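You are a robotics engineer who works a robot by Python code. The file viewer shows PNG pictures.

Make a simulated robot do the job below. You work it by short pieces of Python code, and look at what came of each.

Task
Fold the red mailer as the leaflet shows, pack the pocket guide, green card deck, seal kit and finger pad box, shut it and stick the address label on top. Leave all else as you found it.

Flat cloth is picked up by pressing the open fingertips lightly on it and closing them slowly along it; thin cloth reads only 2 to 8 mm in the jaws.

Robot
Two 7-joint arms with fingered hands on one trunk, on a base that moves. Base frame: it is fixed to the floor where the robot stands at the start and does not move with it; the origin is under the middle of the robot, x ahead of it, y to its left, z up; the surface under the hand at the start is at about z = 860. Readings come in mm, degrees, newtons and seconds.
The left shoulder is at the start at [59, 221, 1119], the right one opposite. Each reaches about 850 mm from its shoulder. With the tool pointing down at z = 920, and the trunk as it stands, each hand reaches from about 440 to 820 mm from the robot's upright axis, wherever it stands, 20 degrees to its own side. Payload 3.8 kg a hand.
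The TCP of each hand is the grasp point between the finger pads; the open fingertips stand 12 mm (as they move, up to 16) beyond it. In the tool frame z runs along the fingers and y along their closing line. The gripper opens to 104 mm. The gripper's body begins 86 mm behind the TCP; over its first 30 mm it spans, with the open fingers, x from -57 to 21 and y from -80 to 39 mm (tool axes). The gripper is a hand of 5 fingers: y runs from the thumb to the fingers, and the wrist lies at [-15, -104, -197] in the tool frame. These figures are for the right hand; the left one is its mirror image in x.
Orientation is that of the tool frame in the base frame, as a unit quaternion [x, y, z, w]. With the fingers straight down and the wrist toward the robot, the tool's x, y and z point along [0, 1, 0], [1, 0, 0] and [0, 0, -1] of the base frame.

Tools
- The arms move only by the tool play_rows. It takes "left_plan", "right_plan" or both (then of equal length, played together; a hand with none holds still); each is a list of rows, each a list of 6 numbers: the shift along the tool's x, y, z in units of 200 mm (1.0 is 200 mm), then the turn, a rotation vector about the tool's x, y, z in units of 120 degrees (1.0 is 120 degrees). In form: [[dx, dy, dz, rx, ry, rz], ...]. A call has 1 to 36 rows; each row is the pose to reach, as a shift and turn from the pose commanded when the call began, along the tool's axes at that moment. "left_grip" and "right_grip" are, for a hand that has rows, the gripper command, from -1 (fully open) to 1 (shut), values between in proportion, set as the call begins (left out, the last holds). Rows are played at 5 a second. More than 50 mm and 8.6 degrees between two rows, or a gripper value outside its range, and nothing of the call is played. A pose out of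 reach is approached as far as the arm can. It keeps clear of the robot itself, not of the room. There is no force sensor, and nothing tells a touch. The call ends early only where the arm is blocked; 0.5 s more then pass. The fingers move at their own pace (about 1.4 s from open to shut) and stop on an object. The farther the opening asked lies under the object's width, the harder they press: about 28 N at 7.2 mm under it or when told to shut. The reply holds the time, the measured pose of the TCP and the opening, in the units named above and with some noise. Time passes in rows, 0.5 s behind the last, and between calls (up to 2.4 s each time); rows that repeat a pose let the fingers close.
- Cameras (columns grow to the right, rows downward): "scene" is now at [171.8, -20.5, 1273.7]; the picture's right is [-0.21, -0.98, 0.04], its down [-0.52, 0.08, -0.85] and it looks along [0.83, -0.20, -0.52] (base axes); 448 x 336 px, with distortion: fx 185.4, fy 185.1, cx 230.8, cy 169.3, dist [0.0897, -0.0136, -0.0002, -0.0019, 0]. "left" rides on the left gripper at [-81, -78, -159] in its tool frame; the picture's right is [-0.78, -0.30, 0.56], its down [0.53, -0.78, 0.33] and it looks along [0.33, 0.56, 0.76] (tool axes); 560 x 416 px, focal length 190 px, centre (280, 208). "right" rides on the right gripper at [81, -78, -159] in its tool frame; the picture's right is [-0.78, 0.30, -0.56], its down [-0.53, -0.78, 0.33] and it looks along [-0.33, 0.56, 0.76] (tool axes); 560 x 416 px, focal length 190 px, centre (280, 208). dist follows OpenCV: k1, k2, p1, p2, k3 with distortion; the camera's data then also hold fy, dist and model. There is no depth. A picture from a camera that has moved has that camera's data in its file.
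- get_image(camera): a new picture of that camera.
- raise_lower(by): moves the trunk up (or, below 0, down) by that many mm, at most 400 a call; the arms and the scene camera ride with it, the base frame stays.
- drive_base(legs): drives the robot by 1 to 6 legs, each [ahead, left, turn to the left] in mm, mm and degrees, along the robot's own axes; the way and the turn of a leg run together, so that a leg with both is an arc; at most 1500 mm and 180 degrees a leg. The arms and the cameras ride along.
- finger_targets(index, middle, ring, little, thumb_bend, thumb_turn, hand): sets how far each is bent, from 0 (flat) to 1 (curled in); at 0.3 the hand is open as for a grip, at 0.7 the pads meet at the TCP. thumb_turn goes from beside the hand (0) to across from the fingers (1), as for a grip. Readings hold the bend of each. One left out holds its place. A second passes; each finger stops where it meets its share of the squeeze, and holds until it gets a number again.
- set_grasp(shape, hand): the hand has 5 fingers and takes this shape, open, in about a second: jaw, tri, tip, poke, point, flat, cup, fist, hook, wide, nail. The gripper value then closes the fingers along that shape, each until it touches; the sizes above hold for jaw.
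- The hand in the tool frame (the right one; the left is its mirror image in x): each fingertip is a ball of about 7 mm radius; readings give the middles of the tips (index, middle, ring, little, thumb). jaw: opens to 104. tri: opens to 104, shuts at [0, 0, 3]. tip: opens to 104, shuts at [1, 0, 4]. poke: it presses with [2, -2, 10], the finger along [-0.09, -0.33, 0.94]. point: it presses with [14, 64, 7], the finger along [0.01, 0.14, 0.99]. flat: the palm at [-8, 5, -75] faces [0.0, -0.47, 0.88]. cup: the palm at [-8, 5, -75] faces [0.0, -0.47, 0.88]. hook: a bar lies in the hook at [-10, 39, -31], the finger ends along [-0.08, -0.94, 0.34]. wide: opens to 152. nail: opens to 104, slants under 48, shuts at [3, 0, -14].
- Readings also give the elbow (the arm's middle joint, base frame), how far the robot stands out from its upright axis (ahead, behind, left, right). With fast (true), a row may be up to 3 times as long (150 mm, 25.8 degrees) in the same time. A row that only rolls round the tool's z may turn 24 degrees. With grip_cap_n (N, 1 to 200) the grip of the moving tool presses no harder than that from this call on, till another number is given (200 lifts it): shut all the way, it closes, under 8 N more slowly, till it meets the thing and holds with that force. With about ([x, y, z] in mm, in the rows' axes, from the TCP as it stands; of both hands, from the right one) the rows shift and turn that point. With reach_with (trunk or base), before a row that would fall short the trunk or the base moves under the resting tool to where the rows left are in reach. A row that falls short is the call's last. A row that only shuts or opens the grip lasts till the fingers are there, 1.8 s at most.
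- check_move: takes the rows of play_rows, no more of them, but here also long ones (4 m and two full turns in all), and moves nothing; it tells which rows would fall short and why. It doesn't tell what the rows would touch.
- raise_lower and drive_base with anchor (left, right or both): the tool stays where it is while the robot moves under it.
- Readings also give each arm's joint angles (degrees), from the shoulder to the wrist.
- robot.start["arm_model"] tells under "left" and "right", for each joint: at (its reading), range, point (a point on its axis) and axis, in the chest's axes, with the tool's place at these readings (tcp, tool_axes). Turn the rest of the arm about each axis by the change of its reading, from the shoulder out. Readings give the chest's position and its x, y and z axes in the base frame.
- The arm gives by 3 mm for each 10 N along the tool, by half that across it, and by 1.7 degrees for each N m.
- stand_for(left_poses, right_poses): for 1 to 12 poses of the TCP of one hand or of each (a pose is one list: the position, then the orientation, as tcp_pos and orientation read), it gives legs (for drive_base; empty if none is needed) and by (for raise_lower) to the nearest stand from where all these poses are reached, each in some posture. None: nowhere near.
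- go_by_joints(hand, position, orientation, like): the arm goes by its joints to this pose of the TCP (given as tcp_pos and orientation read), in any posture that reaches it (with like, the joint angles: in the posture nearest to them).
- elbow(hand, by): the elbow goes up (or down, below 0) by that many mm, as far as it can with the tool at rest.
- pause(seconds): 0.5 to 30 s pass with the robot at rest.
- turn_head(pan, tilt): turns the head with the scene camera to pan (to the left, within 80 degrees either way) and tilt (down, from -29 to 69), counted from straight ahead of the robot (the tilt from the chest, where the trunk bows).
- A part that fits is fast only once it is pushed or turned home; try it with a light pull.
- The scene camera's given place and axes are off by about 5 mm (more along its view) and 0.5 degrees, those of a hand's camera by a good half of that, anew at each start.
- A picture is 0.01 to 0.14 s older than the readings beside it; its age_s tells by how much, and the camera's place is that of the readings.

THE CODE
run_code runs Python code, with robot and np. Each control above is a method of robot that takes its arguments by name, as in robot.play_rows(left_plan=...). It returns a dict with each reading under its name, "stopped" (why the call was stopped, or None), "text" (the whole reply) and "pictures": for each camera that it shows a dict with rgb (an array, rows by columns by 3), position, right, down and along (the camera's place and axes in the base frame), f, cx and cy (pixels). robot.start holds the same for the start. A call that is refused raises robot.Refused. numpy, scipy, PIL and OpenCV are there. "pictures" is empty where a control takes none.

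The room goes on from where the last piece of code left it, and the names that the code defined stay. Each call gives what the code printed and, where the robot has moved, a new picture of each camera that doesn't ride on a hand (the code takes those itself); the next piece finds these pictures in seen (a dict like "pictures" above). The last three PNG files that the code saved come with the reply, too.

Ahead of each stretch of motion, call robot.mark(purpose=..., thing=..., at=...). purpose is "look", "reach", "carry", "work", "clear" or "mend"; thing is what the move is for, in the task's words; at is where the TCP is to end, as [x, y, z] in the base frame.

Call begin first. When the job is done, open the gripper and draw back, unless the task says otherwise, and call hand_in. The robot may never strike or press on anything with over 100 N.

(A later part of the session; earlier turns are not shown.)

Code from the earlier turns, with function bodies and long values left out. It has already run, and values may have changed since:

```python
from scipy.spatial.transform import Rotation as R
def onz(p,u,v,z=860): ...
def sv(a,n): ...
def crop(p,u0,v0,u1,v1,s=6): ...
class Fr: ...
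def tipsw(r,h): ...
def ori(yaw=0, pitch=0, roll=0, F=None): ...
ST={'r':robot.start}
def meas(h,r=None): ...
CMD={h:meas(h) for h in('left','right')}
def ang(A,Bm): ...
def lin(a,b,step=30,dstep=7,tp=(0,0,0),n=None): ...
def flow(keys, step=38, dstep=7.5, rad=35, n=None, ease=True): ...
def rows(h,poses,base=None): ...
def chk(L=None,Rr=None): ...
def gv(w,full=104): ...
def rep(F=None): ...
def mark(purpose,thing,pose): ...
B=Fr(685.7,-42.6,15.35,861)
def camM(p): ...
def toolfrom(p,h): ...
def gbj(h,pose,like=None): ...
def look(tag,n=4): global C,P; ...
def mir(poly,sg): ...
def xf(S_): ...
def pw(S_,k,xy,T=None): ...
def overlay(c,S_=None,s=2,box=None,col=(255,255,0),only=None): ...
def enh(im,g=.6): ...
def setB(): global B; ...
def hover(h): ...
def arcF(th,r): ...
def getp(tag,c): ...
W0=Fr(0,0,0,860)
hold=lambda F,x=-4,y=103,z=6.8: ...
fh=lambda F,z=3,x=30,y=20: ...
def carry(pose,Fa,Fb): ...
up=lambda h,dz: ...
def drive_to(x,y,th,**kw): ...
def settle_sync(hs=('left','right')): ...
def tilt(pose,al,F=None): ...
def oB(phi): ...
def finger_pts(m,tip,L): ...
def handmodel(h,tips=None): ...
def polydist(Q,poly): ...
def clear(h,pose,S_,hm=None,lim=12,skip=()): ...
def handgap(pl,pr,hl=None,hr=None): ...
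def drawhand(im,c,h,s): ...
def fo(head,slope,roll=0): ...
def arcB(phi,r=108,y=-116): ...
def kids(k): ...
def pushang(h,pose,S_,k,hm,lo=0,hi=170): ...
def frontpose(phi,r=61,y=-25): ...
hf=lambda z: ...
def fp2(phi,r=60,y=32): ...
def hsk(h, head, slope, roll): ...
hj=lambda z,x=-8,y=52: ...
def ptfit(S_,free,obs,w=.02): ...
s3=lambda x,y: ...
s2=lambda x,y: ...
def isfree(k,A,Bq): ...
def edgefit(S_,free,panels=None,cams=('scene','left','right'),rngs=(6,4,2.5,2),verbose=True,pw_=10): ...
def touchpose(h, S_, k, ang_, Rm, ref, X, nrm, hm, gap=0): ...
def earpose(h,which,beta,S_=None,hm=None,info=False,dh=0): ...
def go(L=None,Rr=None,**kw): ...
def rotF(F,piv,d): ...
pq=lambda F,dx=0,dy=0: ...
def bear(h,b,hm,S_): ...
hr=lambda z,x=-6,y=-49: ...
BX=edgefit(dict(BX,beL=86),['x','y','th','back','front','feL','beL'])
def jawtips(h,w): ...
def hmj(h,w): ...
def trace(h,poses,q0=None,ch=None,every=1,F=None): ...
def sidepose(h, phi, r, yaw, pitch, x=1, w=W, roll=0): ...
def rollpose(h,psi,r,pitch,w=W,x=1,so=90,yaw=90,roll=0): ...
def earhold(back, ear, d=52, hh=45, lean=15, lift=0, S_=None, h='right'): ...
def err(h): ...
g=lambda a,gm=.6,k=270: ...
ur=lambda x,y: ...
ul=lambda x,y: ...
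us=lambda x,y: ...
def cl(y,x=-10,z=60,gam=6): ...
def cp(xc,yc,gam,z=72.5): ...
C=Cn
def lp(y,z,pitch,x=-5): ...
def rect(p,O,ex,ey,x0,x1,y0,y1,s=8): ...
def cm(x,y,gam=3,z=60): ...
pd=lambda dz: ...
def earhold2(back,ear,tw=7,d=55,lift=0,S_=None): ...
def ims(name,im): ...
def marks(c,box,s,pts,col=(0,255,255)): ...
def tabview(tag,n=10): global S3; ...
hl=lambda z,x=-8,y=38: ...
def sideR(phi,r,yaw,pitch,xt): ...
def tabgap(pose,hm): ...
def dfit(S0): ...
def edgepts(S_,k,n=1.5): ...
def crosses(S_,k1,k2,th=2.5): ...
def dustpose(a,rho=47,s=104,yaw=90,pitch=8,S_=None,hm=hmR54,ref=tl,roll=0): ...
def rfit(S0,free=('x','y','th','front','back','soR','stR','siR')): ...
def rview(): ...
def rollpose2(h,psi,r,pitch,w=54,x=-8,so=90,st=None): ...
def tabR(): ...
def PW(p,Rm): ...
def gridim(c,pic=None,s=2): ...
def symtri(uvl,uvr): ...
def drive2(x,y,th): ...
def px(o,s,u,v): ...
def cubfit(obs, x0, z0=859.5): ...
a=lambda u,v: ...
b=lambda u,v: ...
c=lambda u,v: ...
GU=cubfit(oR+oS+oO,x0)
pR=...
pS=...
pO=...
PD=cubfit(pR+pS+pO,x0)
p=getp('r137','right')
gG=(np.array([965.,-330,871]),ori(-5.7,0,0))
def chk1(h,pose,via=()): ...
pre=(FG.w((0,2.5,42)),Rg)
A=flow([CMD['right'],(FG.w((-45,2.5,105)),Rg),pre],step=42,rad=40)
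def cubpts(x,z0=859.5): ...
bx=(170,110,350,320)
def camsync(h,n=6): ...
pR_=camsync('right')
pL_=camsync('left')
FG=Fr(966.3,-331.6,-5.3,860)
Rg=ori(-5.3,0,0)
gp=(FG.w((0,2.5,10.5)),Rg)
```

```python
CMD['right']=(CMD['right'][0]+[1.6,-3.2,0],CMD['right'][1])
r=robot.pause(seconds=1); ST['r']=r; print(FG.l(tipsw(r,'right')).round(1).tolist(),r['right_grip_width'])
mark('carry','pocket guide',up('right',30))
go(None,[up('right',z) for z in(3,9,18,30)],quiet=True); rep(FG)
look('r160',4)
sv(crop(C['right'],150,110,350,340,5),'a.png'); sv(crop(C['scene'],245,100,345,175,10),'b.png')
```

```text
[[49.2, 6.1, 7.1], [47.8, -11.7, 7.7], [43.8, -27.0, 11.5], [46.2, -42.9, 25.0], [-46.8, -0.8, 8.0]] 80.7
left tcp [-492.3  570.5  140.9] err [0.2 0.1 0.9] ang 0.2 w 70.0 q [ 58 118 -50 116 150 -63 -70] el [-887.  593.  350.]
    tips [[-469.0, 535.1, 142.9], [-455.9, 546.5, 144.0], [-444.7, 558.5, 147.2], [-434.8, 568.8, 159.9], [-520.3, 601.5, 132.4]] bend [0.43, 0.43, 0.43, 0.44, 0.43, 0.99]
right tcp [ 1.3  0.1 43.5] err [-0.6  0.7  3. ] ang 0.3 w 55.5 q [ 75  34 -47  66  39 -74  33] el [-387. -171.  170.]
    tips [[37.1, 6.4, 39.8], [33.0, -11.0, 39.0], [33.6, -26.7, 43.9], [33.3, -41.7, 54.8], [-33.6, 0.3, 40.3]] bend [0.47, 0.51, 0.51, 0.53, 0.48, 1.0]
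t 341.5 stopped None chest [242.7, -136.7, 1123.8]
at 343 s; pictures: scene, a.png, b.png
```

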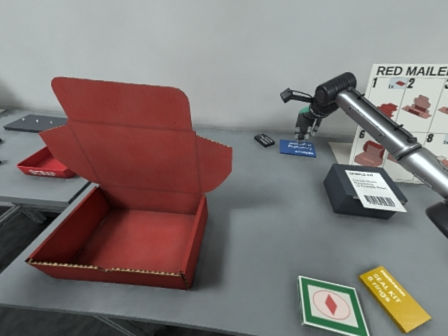

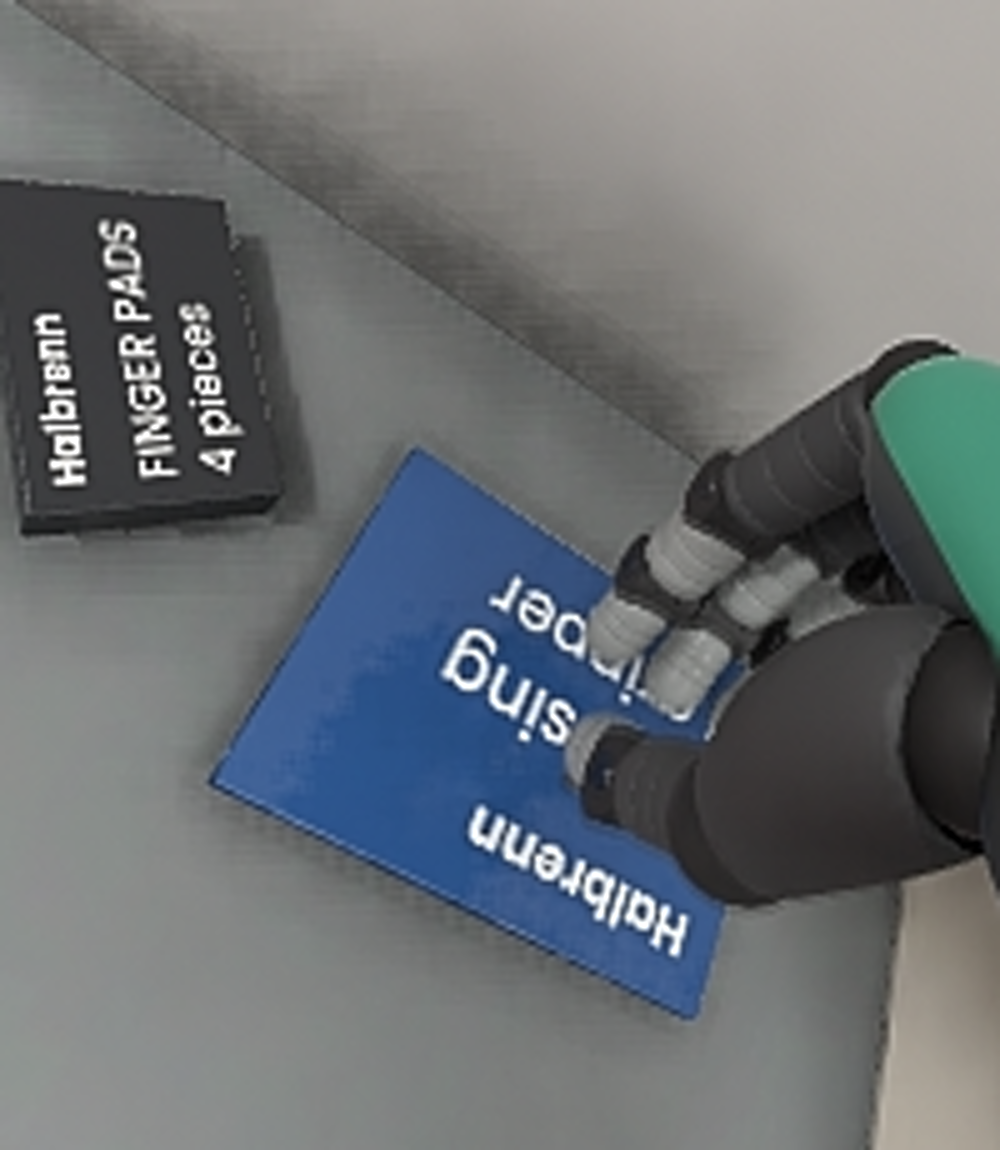

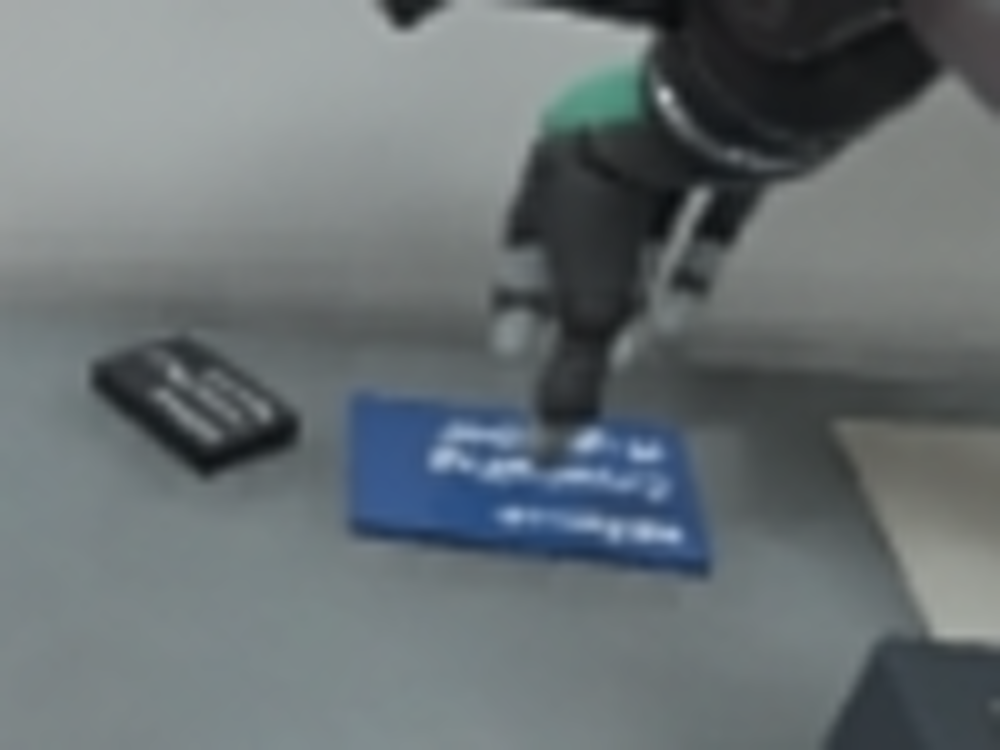

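```python
robot.mark(purpose='mend',thing='pocket guide',at=[966,-329,870])
r=robot.set_grasp(shape='tri',hand='right'); ST['r']=r
print(r['right_fingertips'],r['right_grip_width'])
gp0=(FG.w((0.7,1,22)),Rg)
go(None,lin(CMD['right'],gp0,n=2),rg=gv(91),grip_cap_n=6,quiet=True); rep(FG); print(ST['r']['right_fingertips'])
look('r161',4)
sv(marks('right',(150,110,350,340),5,cubpts(GU)),'a.png')
```

```text
[[8.8, 56.1, 3.7], [-8.8, 58.1, 3.4], [-25.6, -8.3, -54.8], [-36.3, -8.7, -58.7], [1.4, -57.5, 2.1]] 97.6
left tcp [-492.3  570.4  141. ] err [0.2 0.  1. ] ang 0.2 w 70.0 q [ 58 118 -50 116 150 -63 -70] el [-887.  593.  350.]
    tips [[-469.0, 535.0, 143.0], [-455.9, 546.4, 144.1], [-444.7, 558.4, 147.3], [-434.8, 568.7, 160.0], [-520.3, 601.4, 132.5]] bend [0.43, 0.43, 0.43, 0.44, 0.43, 0.99]
right tcp [ 0.   1.7 23.7] err [-0.7  0.7  1.7] ang 0.3 w 93.9 q [ 73  35 -48  67  39 -72  34] el [-388. -170.  162.]
    tips [[51.1, 11.1, 18.7], [51.3, -7.3, 18.9], [-7.0, -23.4, 79.5], [-7.9, -33.8, 86.7], [-51.9, 1.4, 19.3]] bend [0.35, 0.36, 0.96, 0.97, 0.32, 0.98]
t 345.1 stopped None chest [242.7, -136.8, 1123.8]
[[9.2, 51.1, 5.0], [-9.2, 51.2, 4.8], [-25.2, -7.1, -55.7], [-35.7, -8.1, -62.9], [-0.1, -51.9, 4.4]]
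at 345 s; pictures: scene, a.png
```

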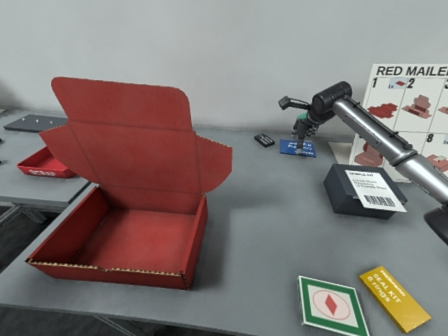

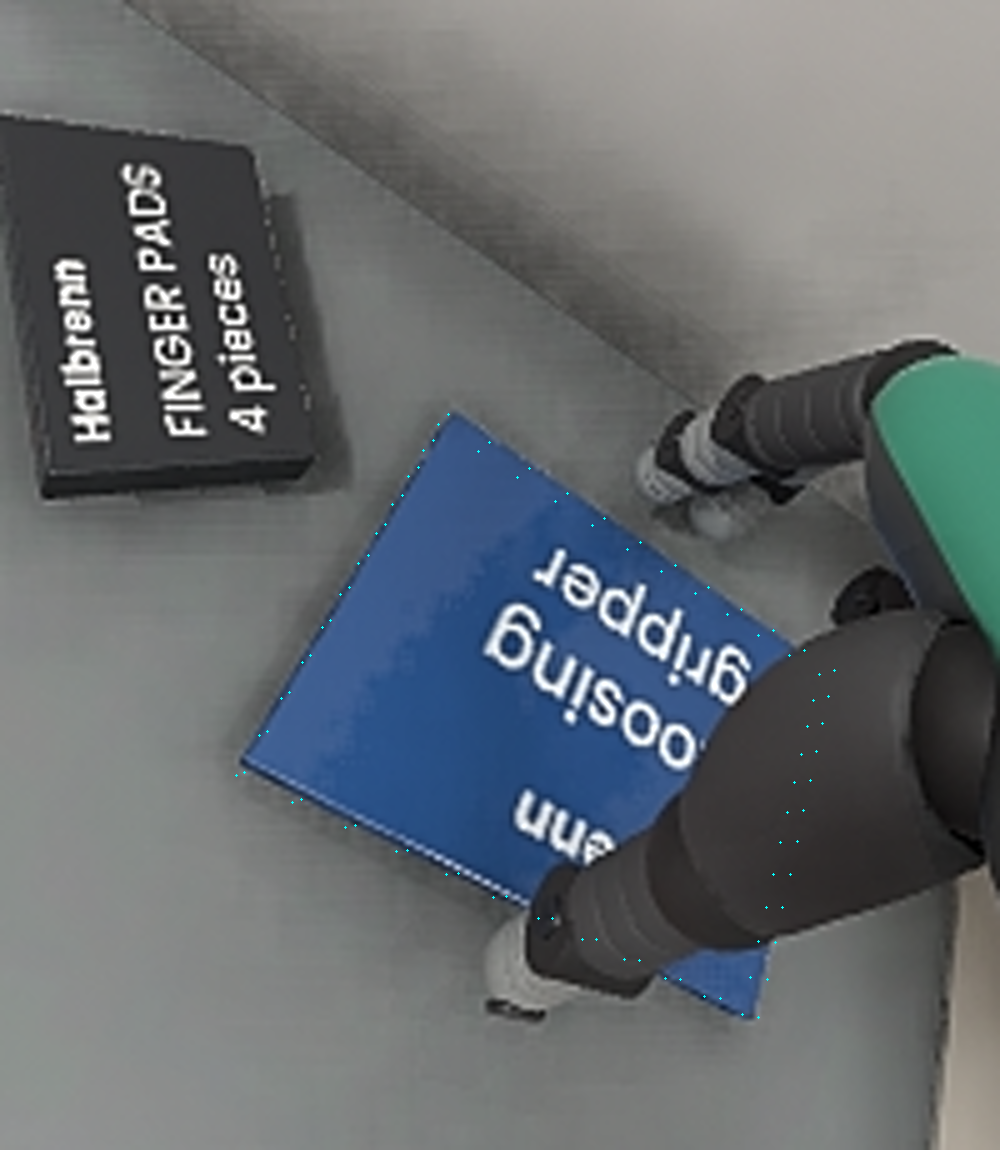

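```python
Rg=ori(-6,0,0)
gp=(FG.w((2.2,-1,8)),Rg)
mark('mend','pocket guide',gp)
go(None,[(FG.w((2.2,-1,z)),Rg) for z in(15,10,8)],quiet=True); print((meas('right')[0]-gp[0]).round(1),FG.l(tipsw(ST['r'],'right')).round(1).tolist())
go(None,[gp],rg=1,grip_cap_n=6,quiet=True); print((meas('right')[0]-gp[0]).round(1),FG.l(tipsw(ST['r'],'right')).round(1).tolist(),ST['r']['right_grip_width'])
look('r162',4)
sv(marks('right',(150,110,350,340),5,cubpts(GU)),'a.png')
```

```text
[0.3 2.7 3.5] [[54.6, 10.0, 7.8], [53.6, -6.6, 7.7], [-5.5, -23.2, 66.2], [-6.7, -33.6, 73.3], [-51.6, 1.5, 8.5]]
[1.6 1.4 3.6] [[52.5, 9.0, 8.0], [50.7, -7.9, 9.0], [-4.3, -24.4, 66.3], [-5.0, -36.2, 73.6], [-46.0, 2.1, 7.5]] 81.0
at 347 s; pictures: scene, a.png
```

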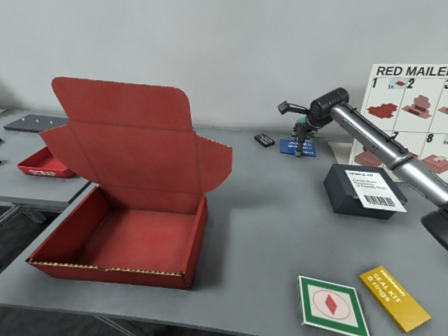

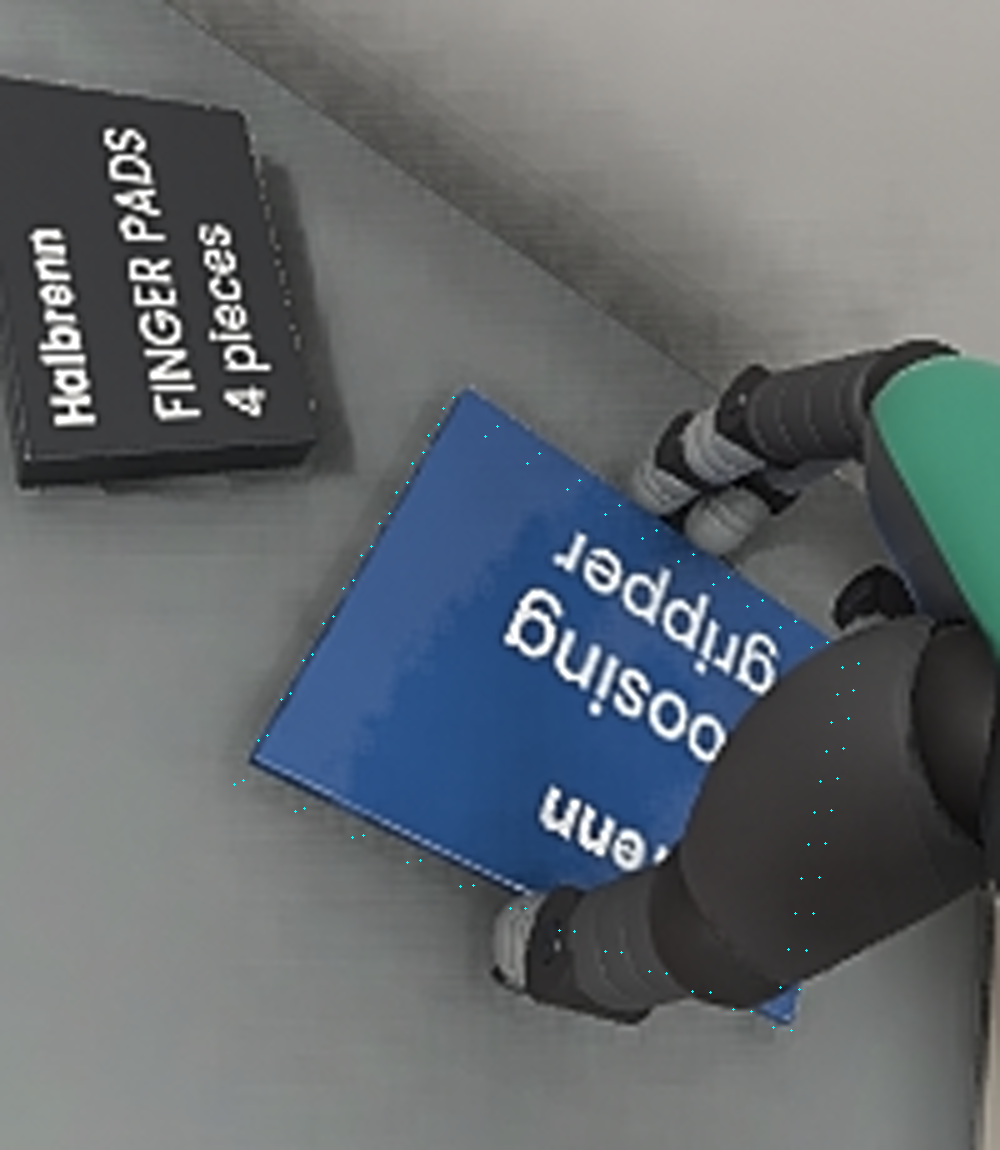

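```python
mark('carry','pocket guide',up('right',32))
go(None,[up('right',z) for z in(4,9,16,24,32)],quiet=True); rep(FG)
look('r163',4)
sv(crop(C['right'],150,110,350,340,5),'a.png'); sv(crop(C['scene'],245,100,345,175,10),'b.png')
```

```text
left tcp [-491.1  571.   140.3] err [1.3 0.6 0.3] ang 0.2 w 70.0 q [ 58 118 -50 116 150 -63 -70] el [-887.  593.  350.]
    tips [[-467.8, 535.6, 142.3], [-454.8, 547.0, 143.4], [-443.6, 559.0, 146.6], [-433.6, 569.3, 159.3], [-519.2, 602.0, 131.8]] bend [0.43, 0.43, 0.43, 0.44, 0.43, 0.99]
right tcp [ 1.7 -0.4 42.2] err [-0.5  0.6  2.2] ang 0.3 w 54.3 q [ 75  34 -47  66  38 -74  33] el [-385. -167.  168.]
    tips [[37.3, 7.2, 38.3], [34.6, -9.8, 37.9], [-5.5, -25.4, 97.0], [-6.6, -36.6, 103.7], [-32.1, -0.9, 39.2]] bend [0.48, 0.5, 0.95, 0.96, 0.49, 1.0]
t 348.6 stopped None chest [241.7, -137.8, 1124.3]
at 350 s; pictures: scene, a.png, b.png
```

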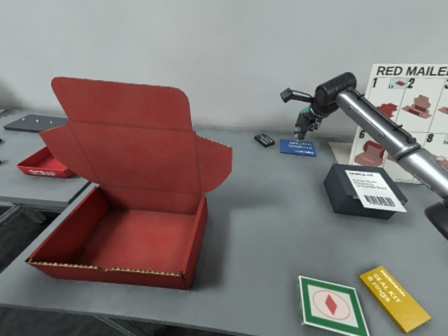

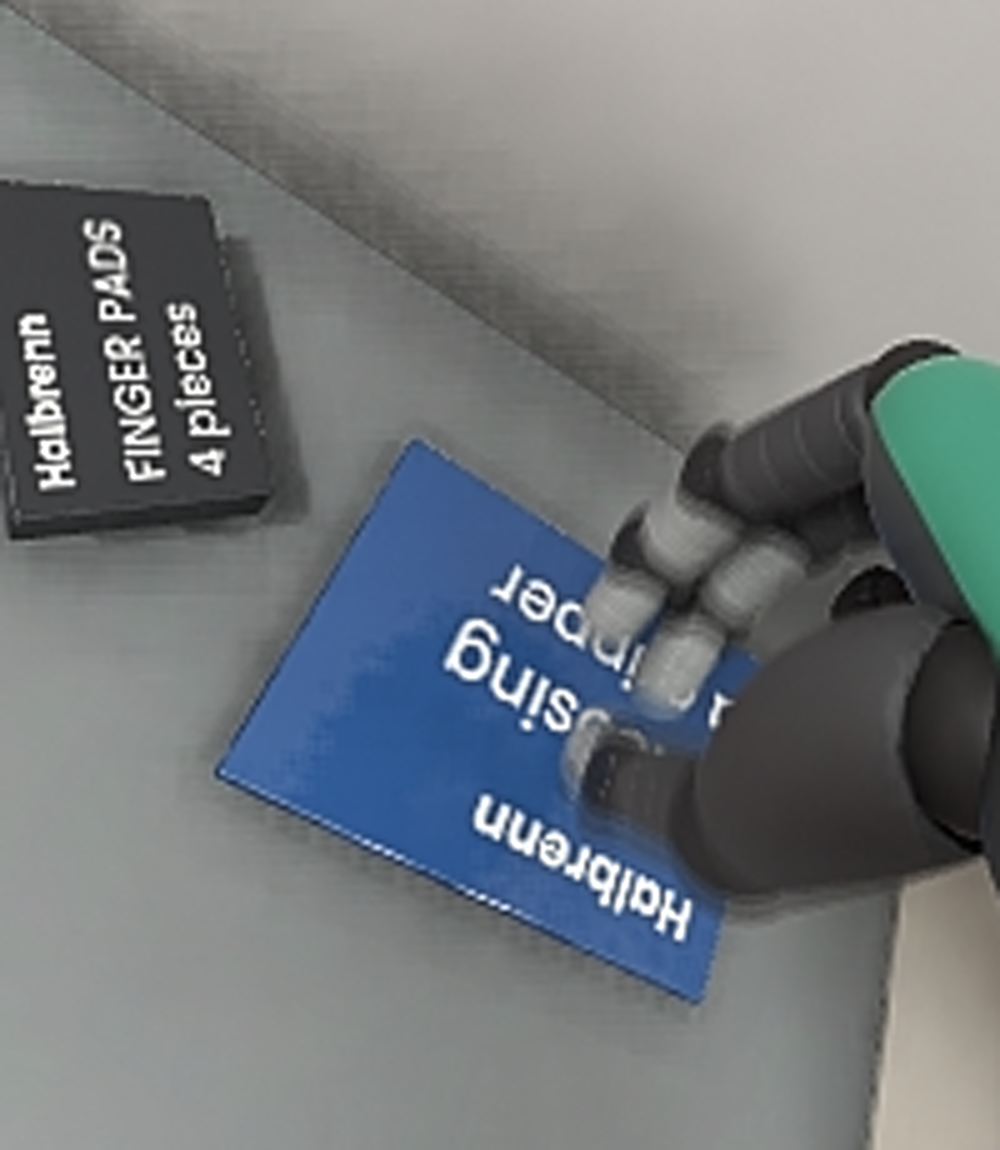

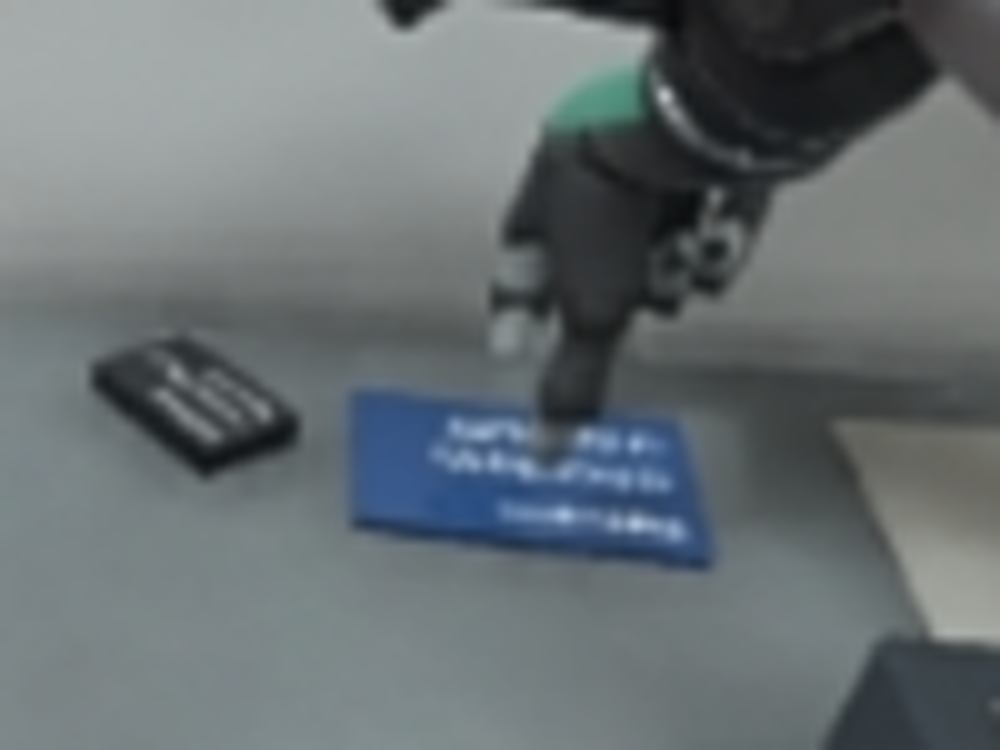

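```python
p62=getp('r162','right'); p63=getp('r163','right')
d=lambda u,v:px((150,110),5,u,v)
oo=[(p62,d(243,112),(1,-1,1),1),(p62,d(318,438),(-1,-1,1),1),(p62,d(308,463),(-1,-1,0),1),(p62,d(20,458),(-1,1,1),1),(p62,d(20,488),(-1,1,0),1),
    (p63,d(208,199),(1,-1,1),1),(p63,d(272,493),(-1,-1,1),1),(p63,d(264,514),(-1,-1,0),1),(p63,d(8,512),(-1,1,1),1),(p63,d(11,538),(-1,1,0),1)]
PD=cubfit(oo+[(p,uv,k,.5) for p,uv,k,w in pR+pS+pO],PD,z0=860)
print('wall',[onz(p62,*d(*uv)).round(1).tolist() for uv in[(165,0),(400,165),(715,385)]],[onz(p63,*d(*uv)).round(1).tolist() for uv in[(0,0),(340,228),(680,445)]])
GU=cubfit([(p63,d(415,438),(1,1,1),1),(p63,d(218,770),(-1,1,1),1),(p63,d(215,775),(-1,1,0),1),(p63,d(702,1003),(-1,-1,0),1),(p63,d(705,996),(-1,-1,1),1)],GU,z0=860)
def tritips(w):
    y=7+w/2*.975; return np.array([[9,y,4.6],[-9,y,4.6],[-25.3,-7.5,-55.5],[-36,-8.4,-61],[0,-y-1,4]])
hmT=lambda w:handmodel('right',tritips(w))
FP=Fr(PD[0],PD[1],PD[2],860)
for yaw,w,dx in[(PD[2],82,-2),(PD[2]-90,60,0)]:
    ps=(FP.w((dx,0,12)),ori(yaw,0,0)); X,r_,nm=hmT(w); X=ps[0]+X@ps[1].T; gap=1070+.054*(X[:,1]+200)-X[:,0]-r_
    print(yaw,nm[gap.argmin()],gap.min().round(1)); chk1('right',ps); trace('right',[ps]*3,every=3,F=W0)
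```

```text
[1003.2 -216.4   35.    69.3   45.3   11.4] res 1.84 0.31
wall [[1069.3, -189.9, 860.0], [1066.2, -245.2, 860.0], [1061.4, -339.3, 860.0]] [[1071.4, -157.3, 860.0], [1065.8, -240.5, 860.0], [1061.8, -350.0, 860.0]]
[ 971.9 -334.6   -5.8   86.1  123.     1.5] res 0.83 0.32
35.027647965034 middle1 5.0
every row is in reach
0 [1002. -218.   12.] [ 87  12 -47  25  62 -59 -24] e 0.0 el [ 601. -350.  210.]
2 [1002. -218.   12.] [ 87  12 -48  25  63 -59 -24] e 0.0 el [ 601. -350.  211.]
-54.972352034966 index1 25.0
right hand would fall short: row 1 (row 1: the arm is stretched; short by 27.0 mm and 10.0 degrees; the last pose is in reach with the trunk moved by -100.0 mm; with reach_with the robot looks for a place from which the rows are in reach)
0 [1003. -216.   12.] [ 94  -9 -55   4  16 -77  81] e 29.7 el [ 583. -242.  245.]
2 [1003. -216.   12.] [ 94  -9 -56   4  17 -77  81] e 29.8 el [ 583. -242.  245.]
at 350 s; pictures: scene
```

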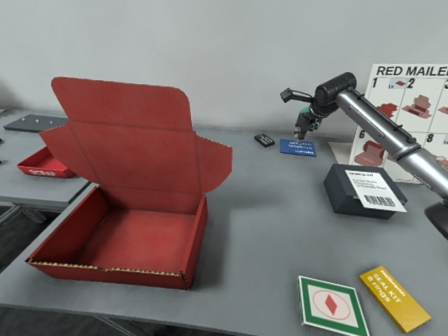

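```python
Rp_=ori(35,0,0)
hov=(FP.w((-3,0,36)),Rp_)
A=flow([CMD['right'],(FP.w((-14,-25,42)),ori(26,0,0)),hov],step=28,rad=15)
def wallgap(ps,hm):
    X,r_,nm=hm; X=ps[0]+X@ps[1].T; gap=1069+.054*(X[:,1]+200)-X[:,0]-r_; return round(float(gap.min()))
print([wallgap(p,hmT(80)) for p in A])
mark('reach','finger pad box',hov)
go(None,A,rg=gv(80),grip_cap_n=12,quiet=True); rep(FP)
look('r164',4)
sv(marks('right',(150,110,370,340),5,cubpts(PD,860)),'a.png'); sv(marks('scene',(225,80,345,175),9,cubpts(PD,860)),'b.png')
```

```text
[21, 14, 7, 0, -4, 1, 5]
left tcp [-101.4  680.   140.4] err [ 1.3 -0.4  0.4] ang 0.2 w 70.0 q [ 58 118 -50 116 150 -63 -70] el [-389.  953.  350.]
    tips [[-106.5, 637.9, 142.4], [-89.2, 638.2, 143.5], [-72.8, 640.1, 146.7], [-58.6, 641.5, 159.4], [-102.7, 721.8, 131.9]] bend [0.43, 0.43, 0.43, 0.44, 0.43, 0.99]
right tcp [-2.1  0.4 36.3] err [0.9 0.4 0.3] ang 0.5 w 82.1 q [ 87  13 -43  29  58 -63 -22] el [-409.  118.  212.]
    tips [[44.8, 9.6, 32.5], [45.5, -6.6, 31.7], [-9.1, -24.6, 91.1], [-10.0, -35.8, 97.8], [-50.2, 0.1, 33.3]] bend [0.39, 0.39, 0.95, 0.96, 0.38, 0.98]
t 352.5 stopped None chest [241.6, -138.0, 1124.3]
at 352 s; pictures: scene, a.png, b.png
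```

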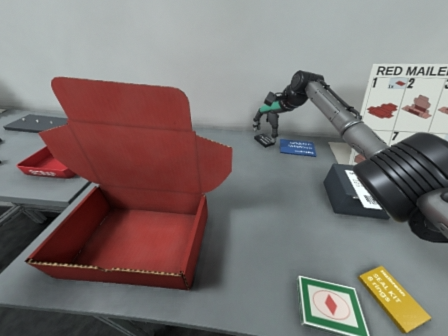

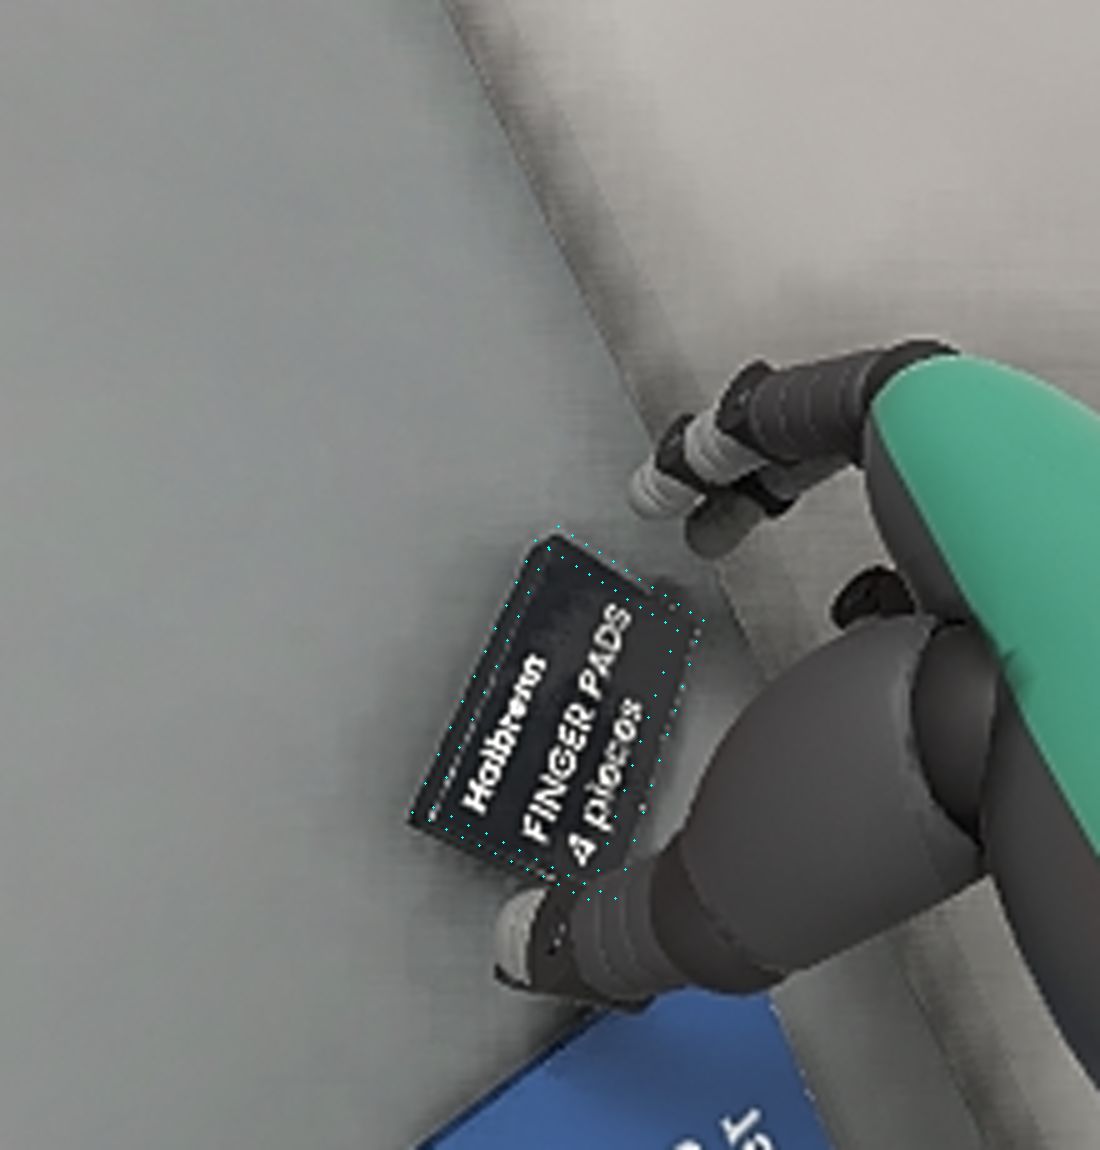

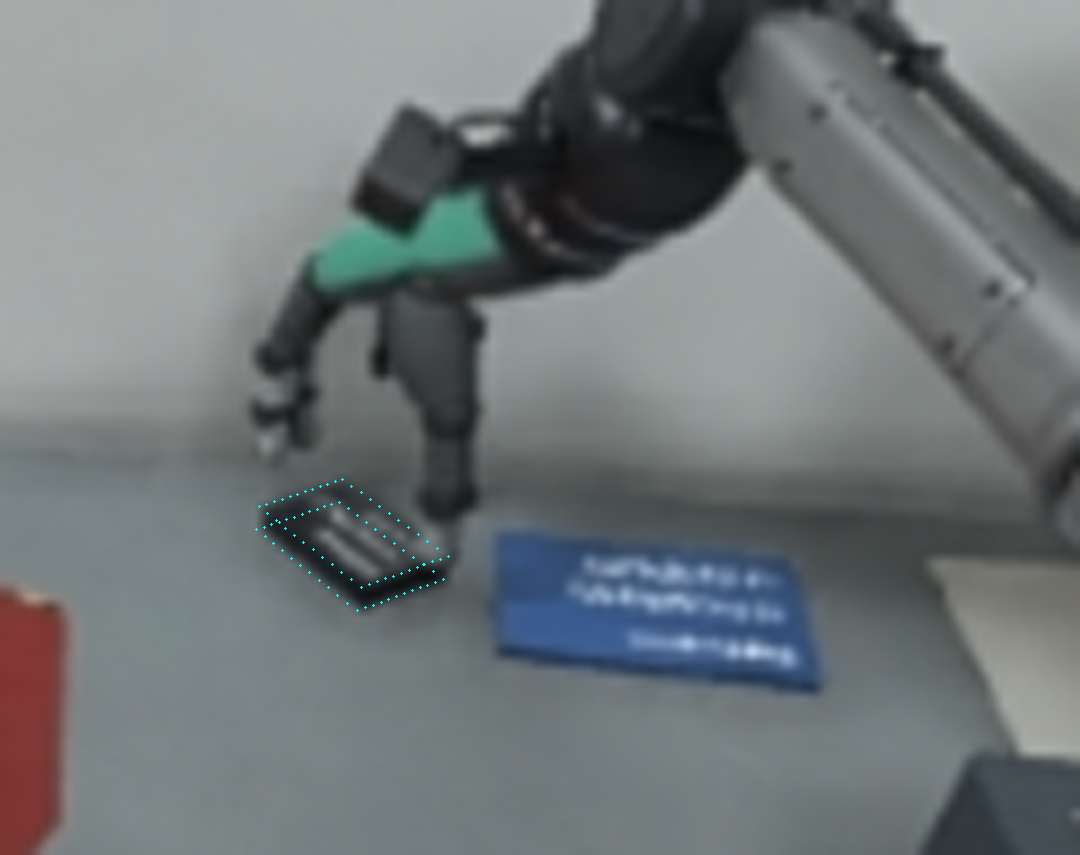

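```python
gp=(FP.w((-3,0,11.5)),Rp_)
mark('reach','finger pad box',gp)
go(None,[(FP.w((-3,0,z)),Rp_) for z in(25,15,11.5)],quiet=True); print((meas('right')[0]-gp[0]).round(1),FP.l(tipsw(ST['r'],'right')).round(1).tolist())
go(None,[gp],rg=1,grip_cap_n=12,quiet=True); print((meas('right')[0]-gp[0]).round(1),FP.l(tipsw(ST['r'],'right')).round(1).tolist(),ST['r']['right_grip_width'])
l1=(FP.w((-22,0,48)),Rp_)
mark('carry','finger pad box',l1)
go(None,[gp,gp,(FP.w((-4,0,17)),Rp_),(FP.w((-10,0,30)),Rp_),l1],quiet=True); rep(FP)
look('r165',4)
sv(crop(C['right'],150,110,370,340,5),'a.png'); sv(crop(C['scene'],225,80,345,175,9),'b.png')
```

```text
[-0.6  1.8  0.3] [[44.4, 10.9, 8.0], [45.1, -5.3, 7.3], [-9.7, -23.0, 66.6], [-10.7, -34.2, 73.4], [-50.7, 1.8, 8.7]]
[-0.2  1.5  1. ] [[34.3, 9.7, 8.8], [34.3, -7.1, 8.8], [-9.6, -23.5, 74.0], [-9.5, -35.1, 80.4], [-45.1, 1.7, 9.9]] 65.4
left tcp [-101.3  680.   140.4] err [ 1.3 -0.3  0.4] ang 0.2 w 70.0 q [ 58 118 -50 116 150 -63 -70] el [-389.  953.  350.]
    tips [[-106.4, 638.0, 142.4], [-89.1, 638.3, 143.5], [-72.8, 640.2, 146.7], [-58.5, 641.6, 159.4], [-102.6, 721.9, 131.9]] bend [0.43, 0.43, 0.43, 0.44, 0.43, 0.99]
right tcp [-22.9   2.2  47.4] err [-0.9  2.2 -0.6] ang 0.4 w 65.4 q [ 83  21 -46  44  60 -66 -15] el [-439.   90.  193.]
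    tips [[13.7, 10.4, 43.7], [13.8, -6.4, 43.7], [-28.4, -22.0, 113.1], [-28.5, -34.8, 117.2], [-65.7, 2.4, 44.8]] bend [0.47, 0.47, 1.0, 1.0, 0.44, 0.99]
t 357.2 stopped None chest [241.7, -137.8, 1124.0]
at 357 s; pictures: scene, a.png, b.png
```

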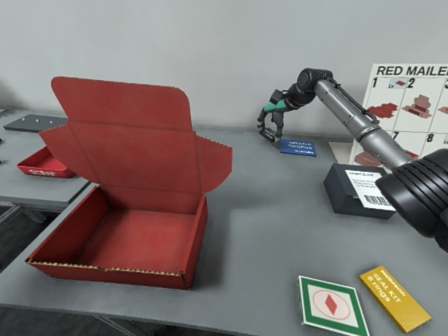

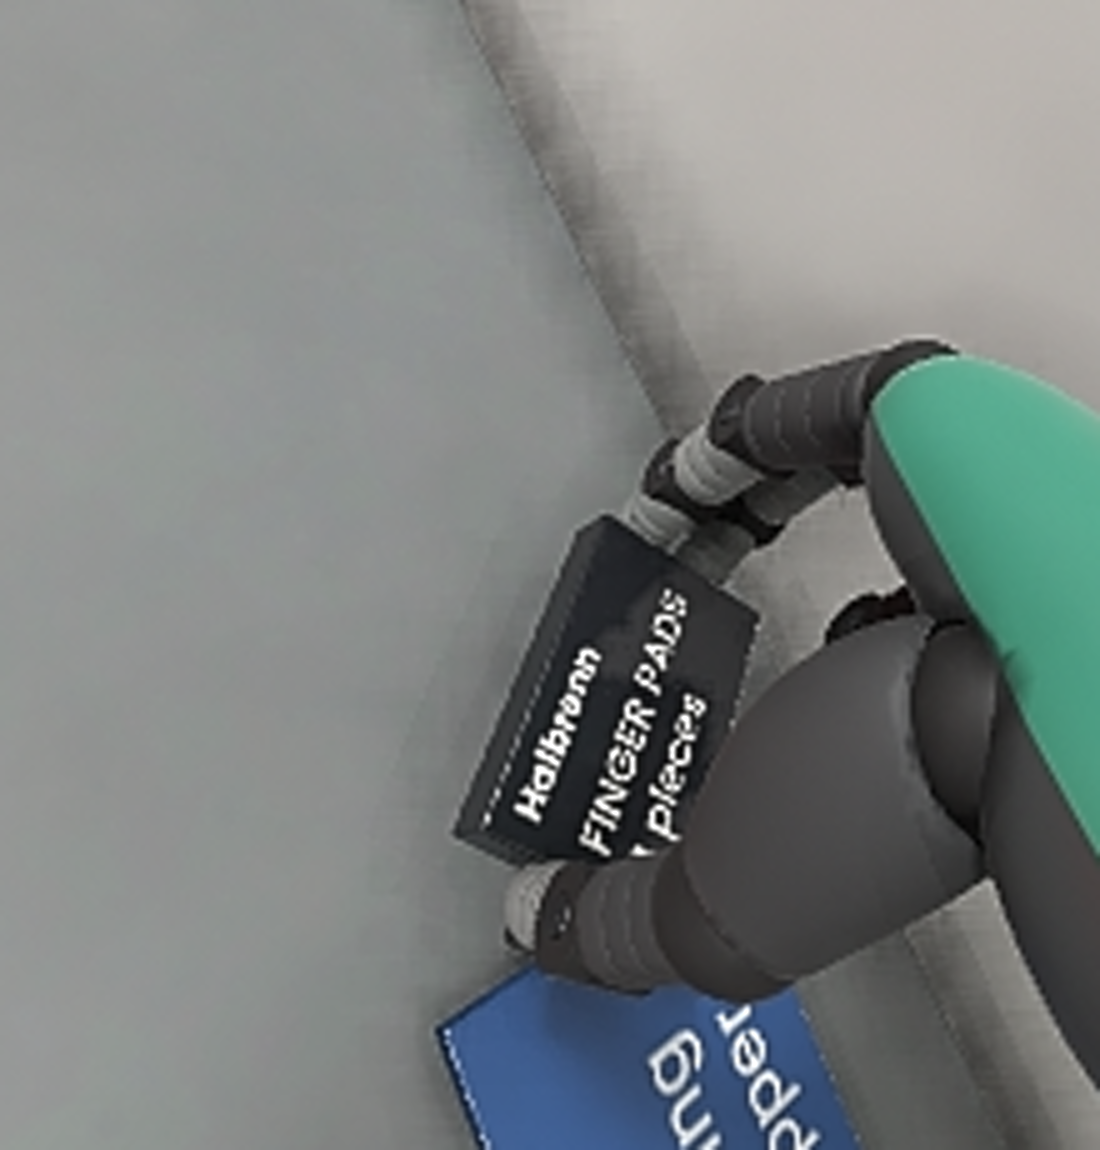

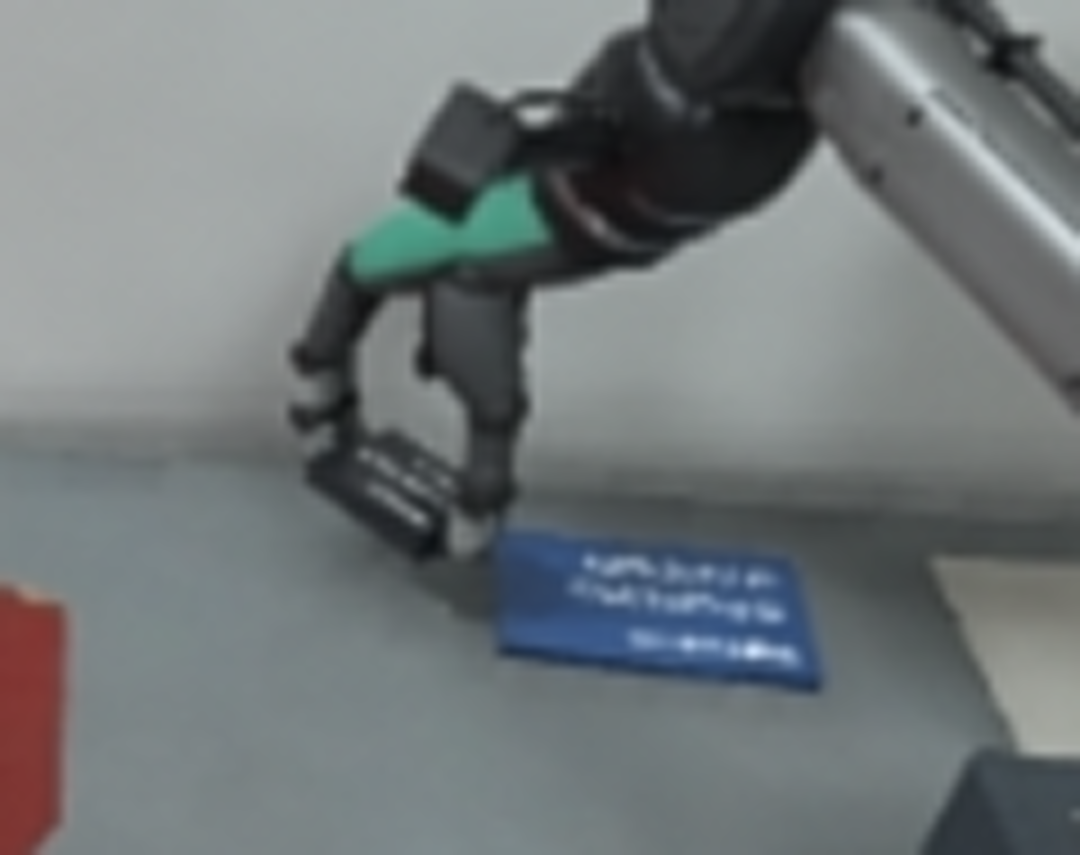

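```python
look('r166',6)
S3=edgefit(BX,['x','y','th','front','back','lid','duR','duL'],panels=['base','front','back','lid','tuck','soL','soR','duL','duR'],cams=('scene',),rngs=(6,3,2),pw_=4)
hmh=handmodel('right')
Rb=B.R@ori(90,0,0)
k1=(np.array([850.,-262,955]),ori(42,4,0)); k2=(np.array([640.,-262,975]),ori(62,4,0)); k3=(np.array([565.,-130,978]),ori(82,2,0)); k4=(B.w((8,-52,108)),Rb); k5=(B.w((11,-51,50)),Rb)
A=flow([CMD['right'],k1,k2,k3,k4,k5],step=42,rad=36)
for p in A: print(p[0].round(),clear('right',p,BX,hmT(76),20))
q=trace('right',A,every=3,F=W0); chk(None,A)
print(clear('right',(B.w((11,-51,15)),Rb),BX,hmT(76),20))
```

```text
fit {'x': 582.4, 'y': 66.5, 'th': -2.3, 'front': 88.7, 'back': 84.7, 'lid': 0.6, 'duR': -5.3, 'duL': 1.1} n 219 med 0.26 {'front': 60, 'back': 9, 'lid': 1, 'duL': 12, 'duR': 20}
[ 968. -233.  914.] {}
[ 935. -241.  925.] {}
[ 897. -251.  939.] {}
[ 858. -259.  951.] {}
[ 817. -262.  958.] {}
[ 776. -262.  962.] {}
[ 734. -262.  966.] {}
[ 693. -262.  970.] {}
[ 652. -258.  974.] {}
[ 622. -230.  976.] {}
[ 601. -194.  977.] {}
[ 581. -157.  977.] {}
[ 569. -117.  977.] {}
[573. -76. 974.] {}
[580. -35. 971.] {}
[586.   4. 961.] {'soR': ('thumb3', 15), 'stR': ('thumb3', 10), 'siR': ('thumb3', 11)}
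[589.  15. 929.] {'feR': ('thumb3', 19), 'beR': ('thumb3', 13), 'soR': ('thumb3', 17), 'stR': ('thumb3', 10), 'siR': ('thumb3', 7)}
[590.  15. 910.] {'lid': ('palm', 19), 'feR': ('thumb3', 19), 'beR': ('thumb3', 13), 'soR': ('thumb3', 17), 'stR': ('thumb2', 12), 'siR': ('thumb3', 8)}
0 [ 968. -233.   54.] [ 80  25 -47  53  62 -68 -12] e 0.0 el [ 587. -418.  185.]
3 [ 858. -259.   91.] [ 71  49 -46  93  72 -70  -1] e 0.0 el [ 528. -531.  175.]
6 [ 734. -262.  106.] [ 65  69 -44 119  86 -66   0] e 0.0 el [ 461. -598.  203.]
9 [ 622. -230.  116.] [ 63  77 -41 137  95 -64  -2] e 0.0 el [ 429. -618.  224.]
12 [ 569. -117.  117.] [ 77  51 -56 136  86 -73   6] e 0.0 el [ 531. -534.  192.]
15 [586.   4. 101.] [ 88  27 -72 116  81 -69   8] e 0.0 el [ 593. -419.  209.]
17 [590.  15.  50.] [ 84  26 -77 114  75 -65   6] e 0.0 el [ 589. -414.  188.]
CHECK every row is in reach
right fingertips at the last pose, as now bent (base frame): [[582.0, 52.0, 907.0], [598.0, 51.0, 907.0], [614.0, 8.0, 976.0], [625.0, 7.0, 981.0], [587.0, -29.0, 908.0]]
{'base': ('thumb3', 1), 'back': ('little1', 18), 'lid': ('palm', 15), 'feR': ('thumb3', 18), 'beR': ('thumb3', 13), 'soR': ('thumb3', 17), 'stR': ('thumb1', 13), 'siR': ('thumb3', 8), 'duR': ('wrist', 20), 'table': ('thumb3', 3)}
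at 357 s; pictures: scene
```

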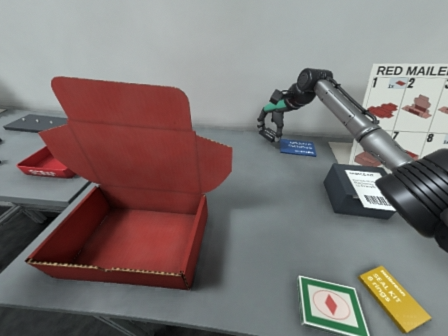

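```python
k5=(B.w((11,-51,15.3)),Rb)
A=flow([CMD['right'],k1,k2,k3,k4,(B.w((11,-51,26)),Rb)],step=42,rad=36)+[(B.w((11,-51,18)),Rb),k5]
mark('carry','finger pad box',k5)
go(None,A)
look('r167',4)
sv(crop(C['right'],100,60,420,380,3),'a.png'); sv(crop(C['scene'],10,60,260,310,4),'b.png')
```

```text
left tcp [-61.9 213.2 140.4] err [1.1 0.7 0.4] ang 0.2 w 70.0 q [ 58 118 -50 116 150 -63 -70] el [-456.  253.  350.]
    tips [[-40.3, 176.8, 142.4], [-26.7, 187.5, 143.5], [-15.0, 199.0, 146.7], [-4.6, 208.9, 159.4], [-88.5, 245.5, 131.9]] bend [0.43, 0.43, 0.43, 0.44, 0.43, 0.99]
right tcp [ 10.6 -52.1  15.7] err [-0.4 -1.1  0.4] ang 0.3 w 65.3 q [ 64  21 -63 113  63 -75  -1] el [  -3. -468.  105.]
    tips [[2.4, -15.5, 12.1], [19.2, -15.4, 11.9], [35.1, -57.7, 81.3], [47.9, -57.8, 85.3], [10.2, -94.9, 13.1]] bend [0.47, 0.47, 1.0, 1.0, 0.44, 0.99]
t 361.7 stopped None chest [241.5, -137.8, 1124.3]
at 362 s; pictures: scene, a.png, b.png
```

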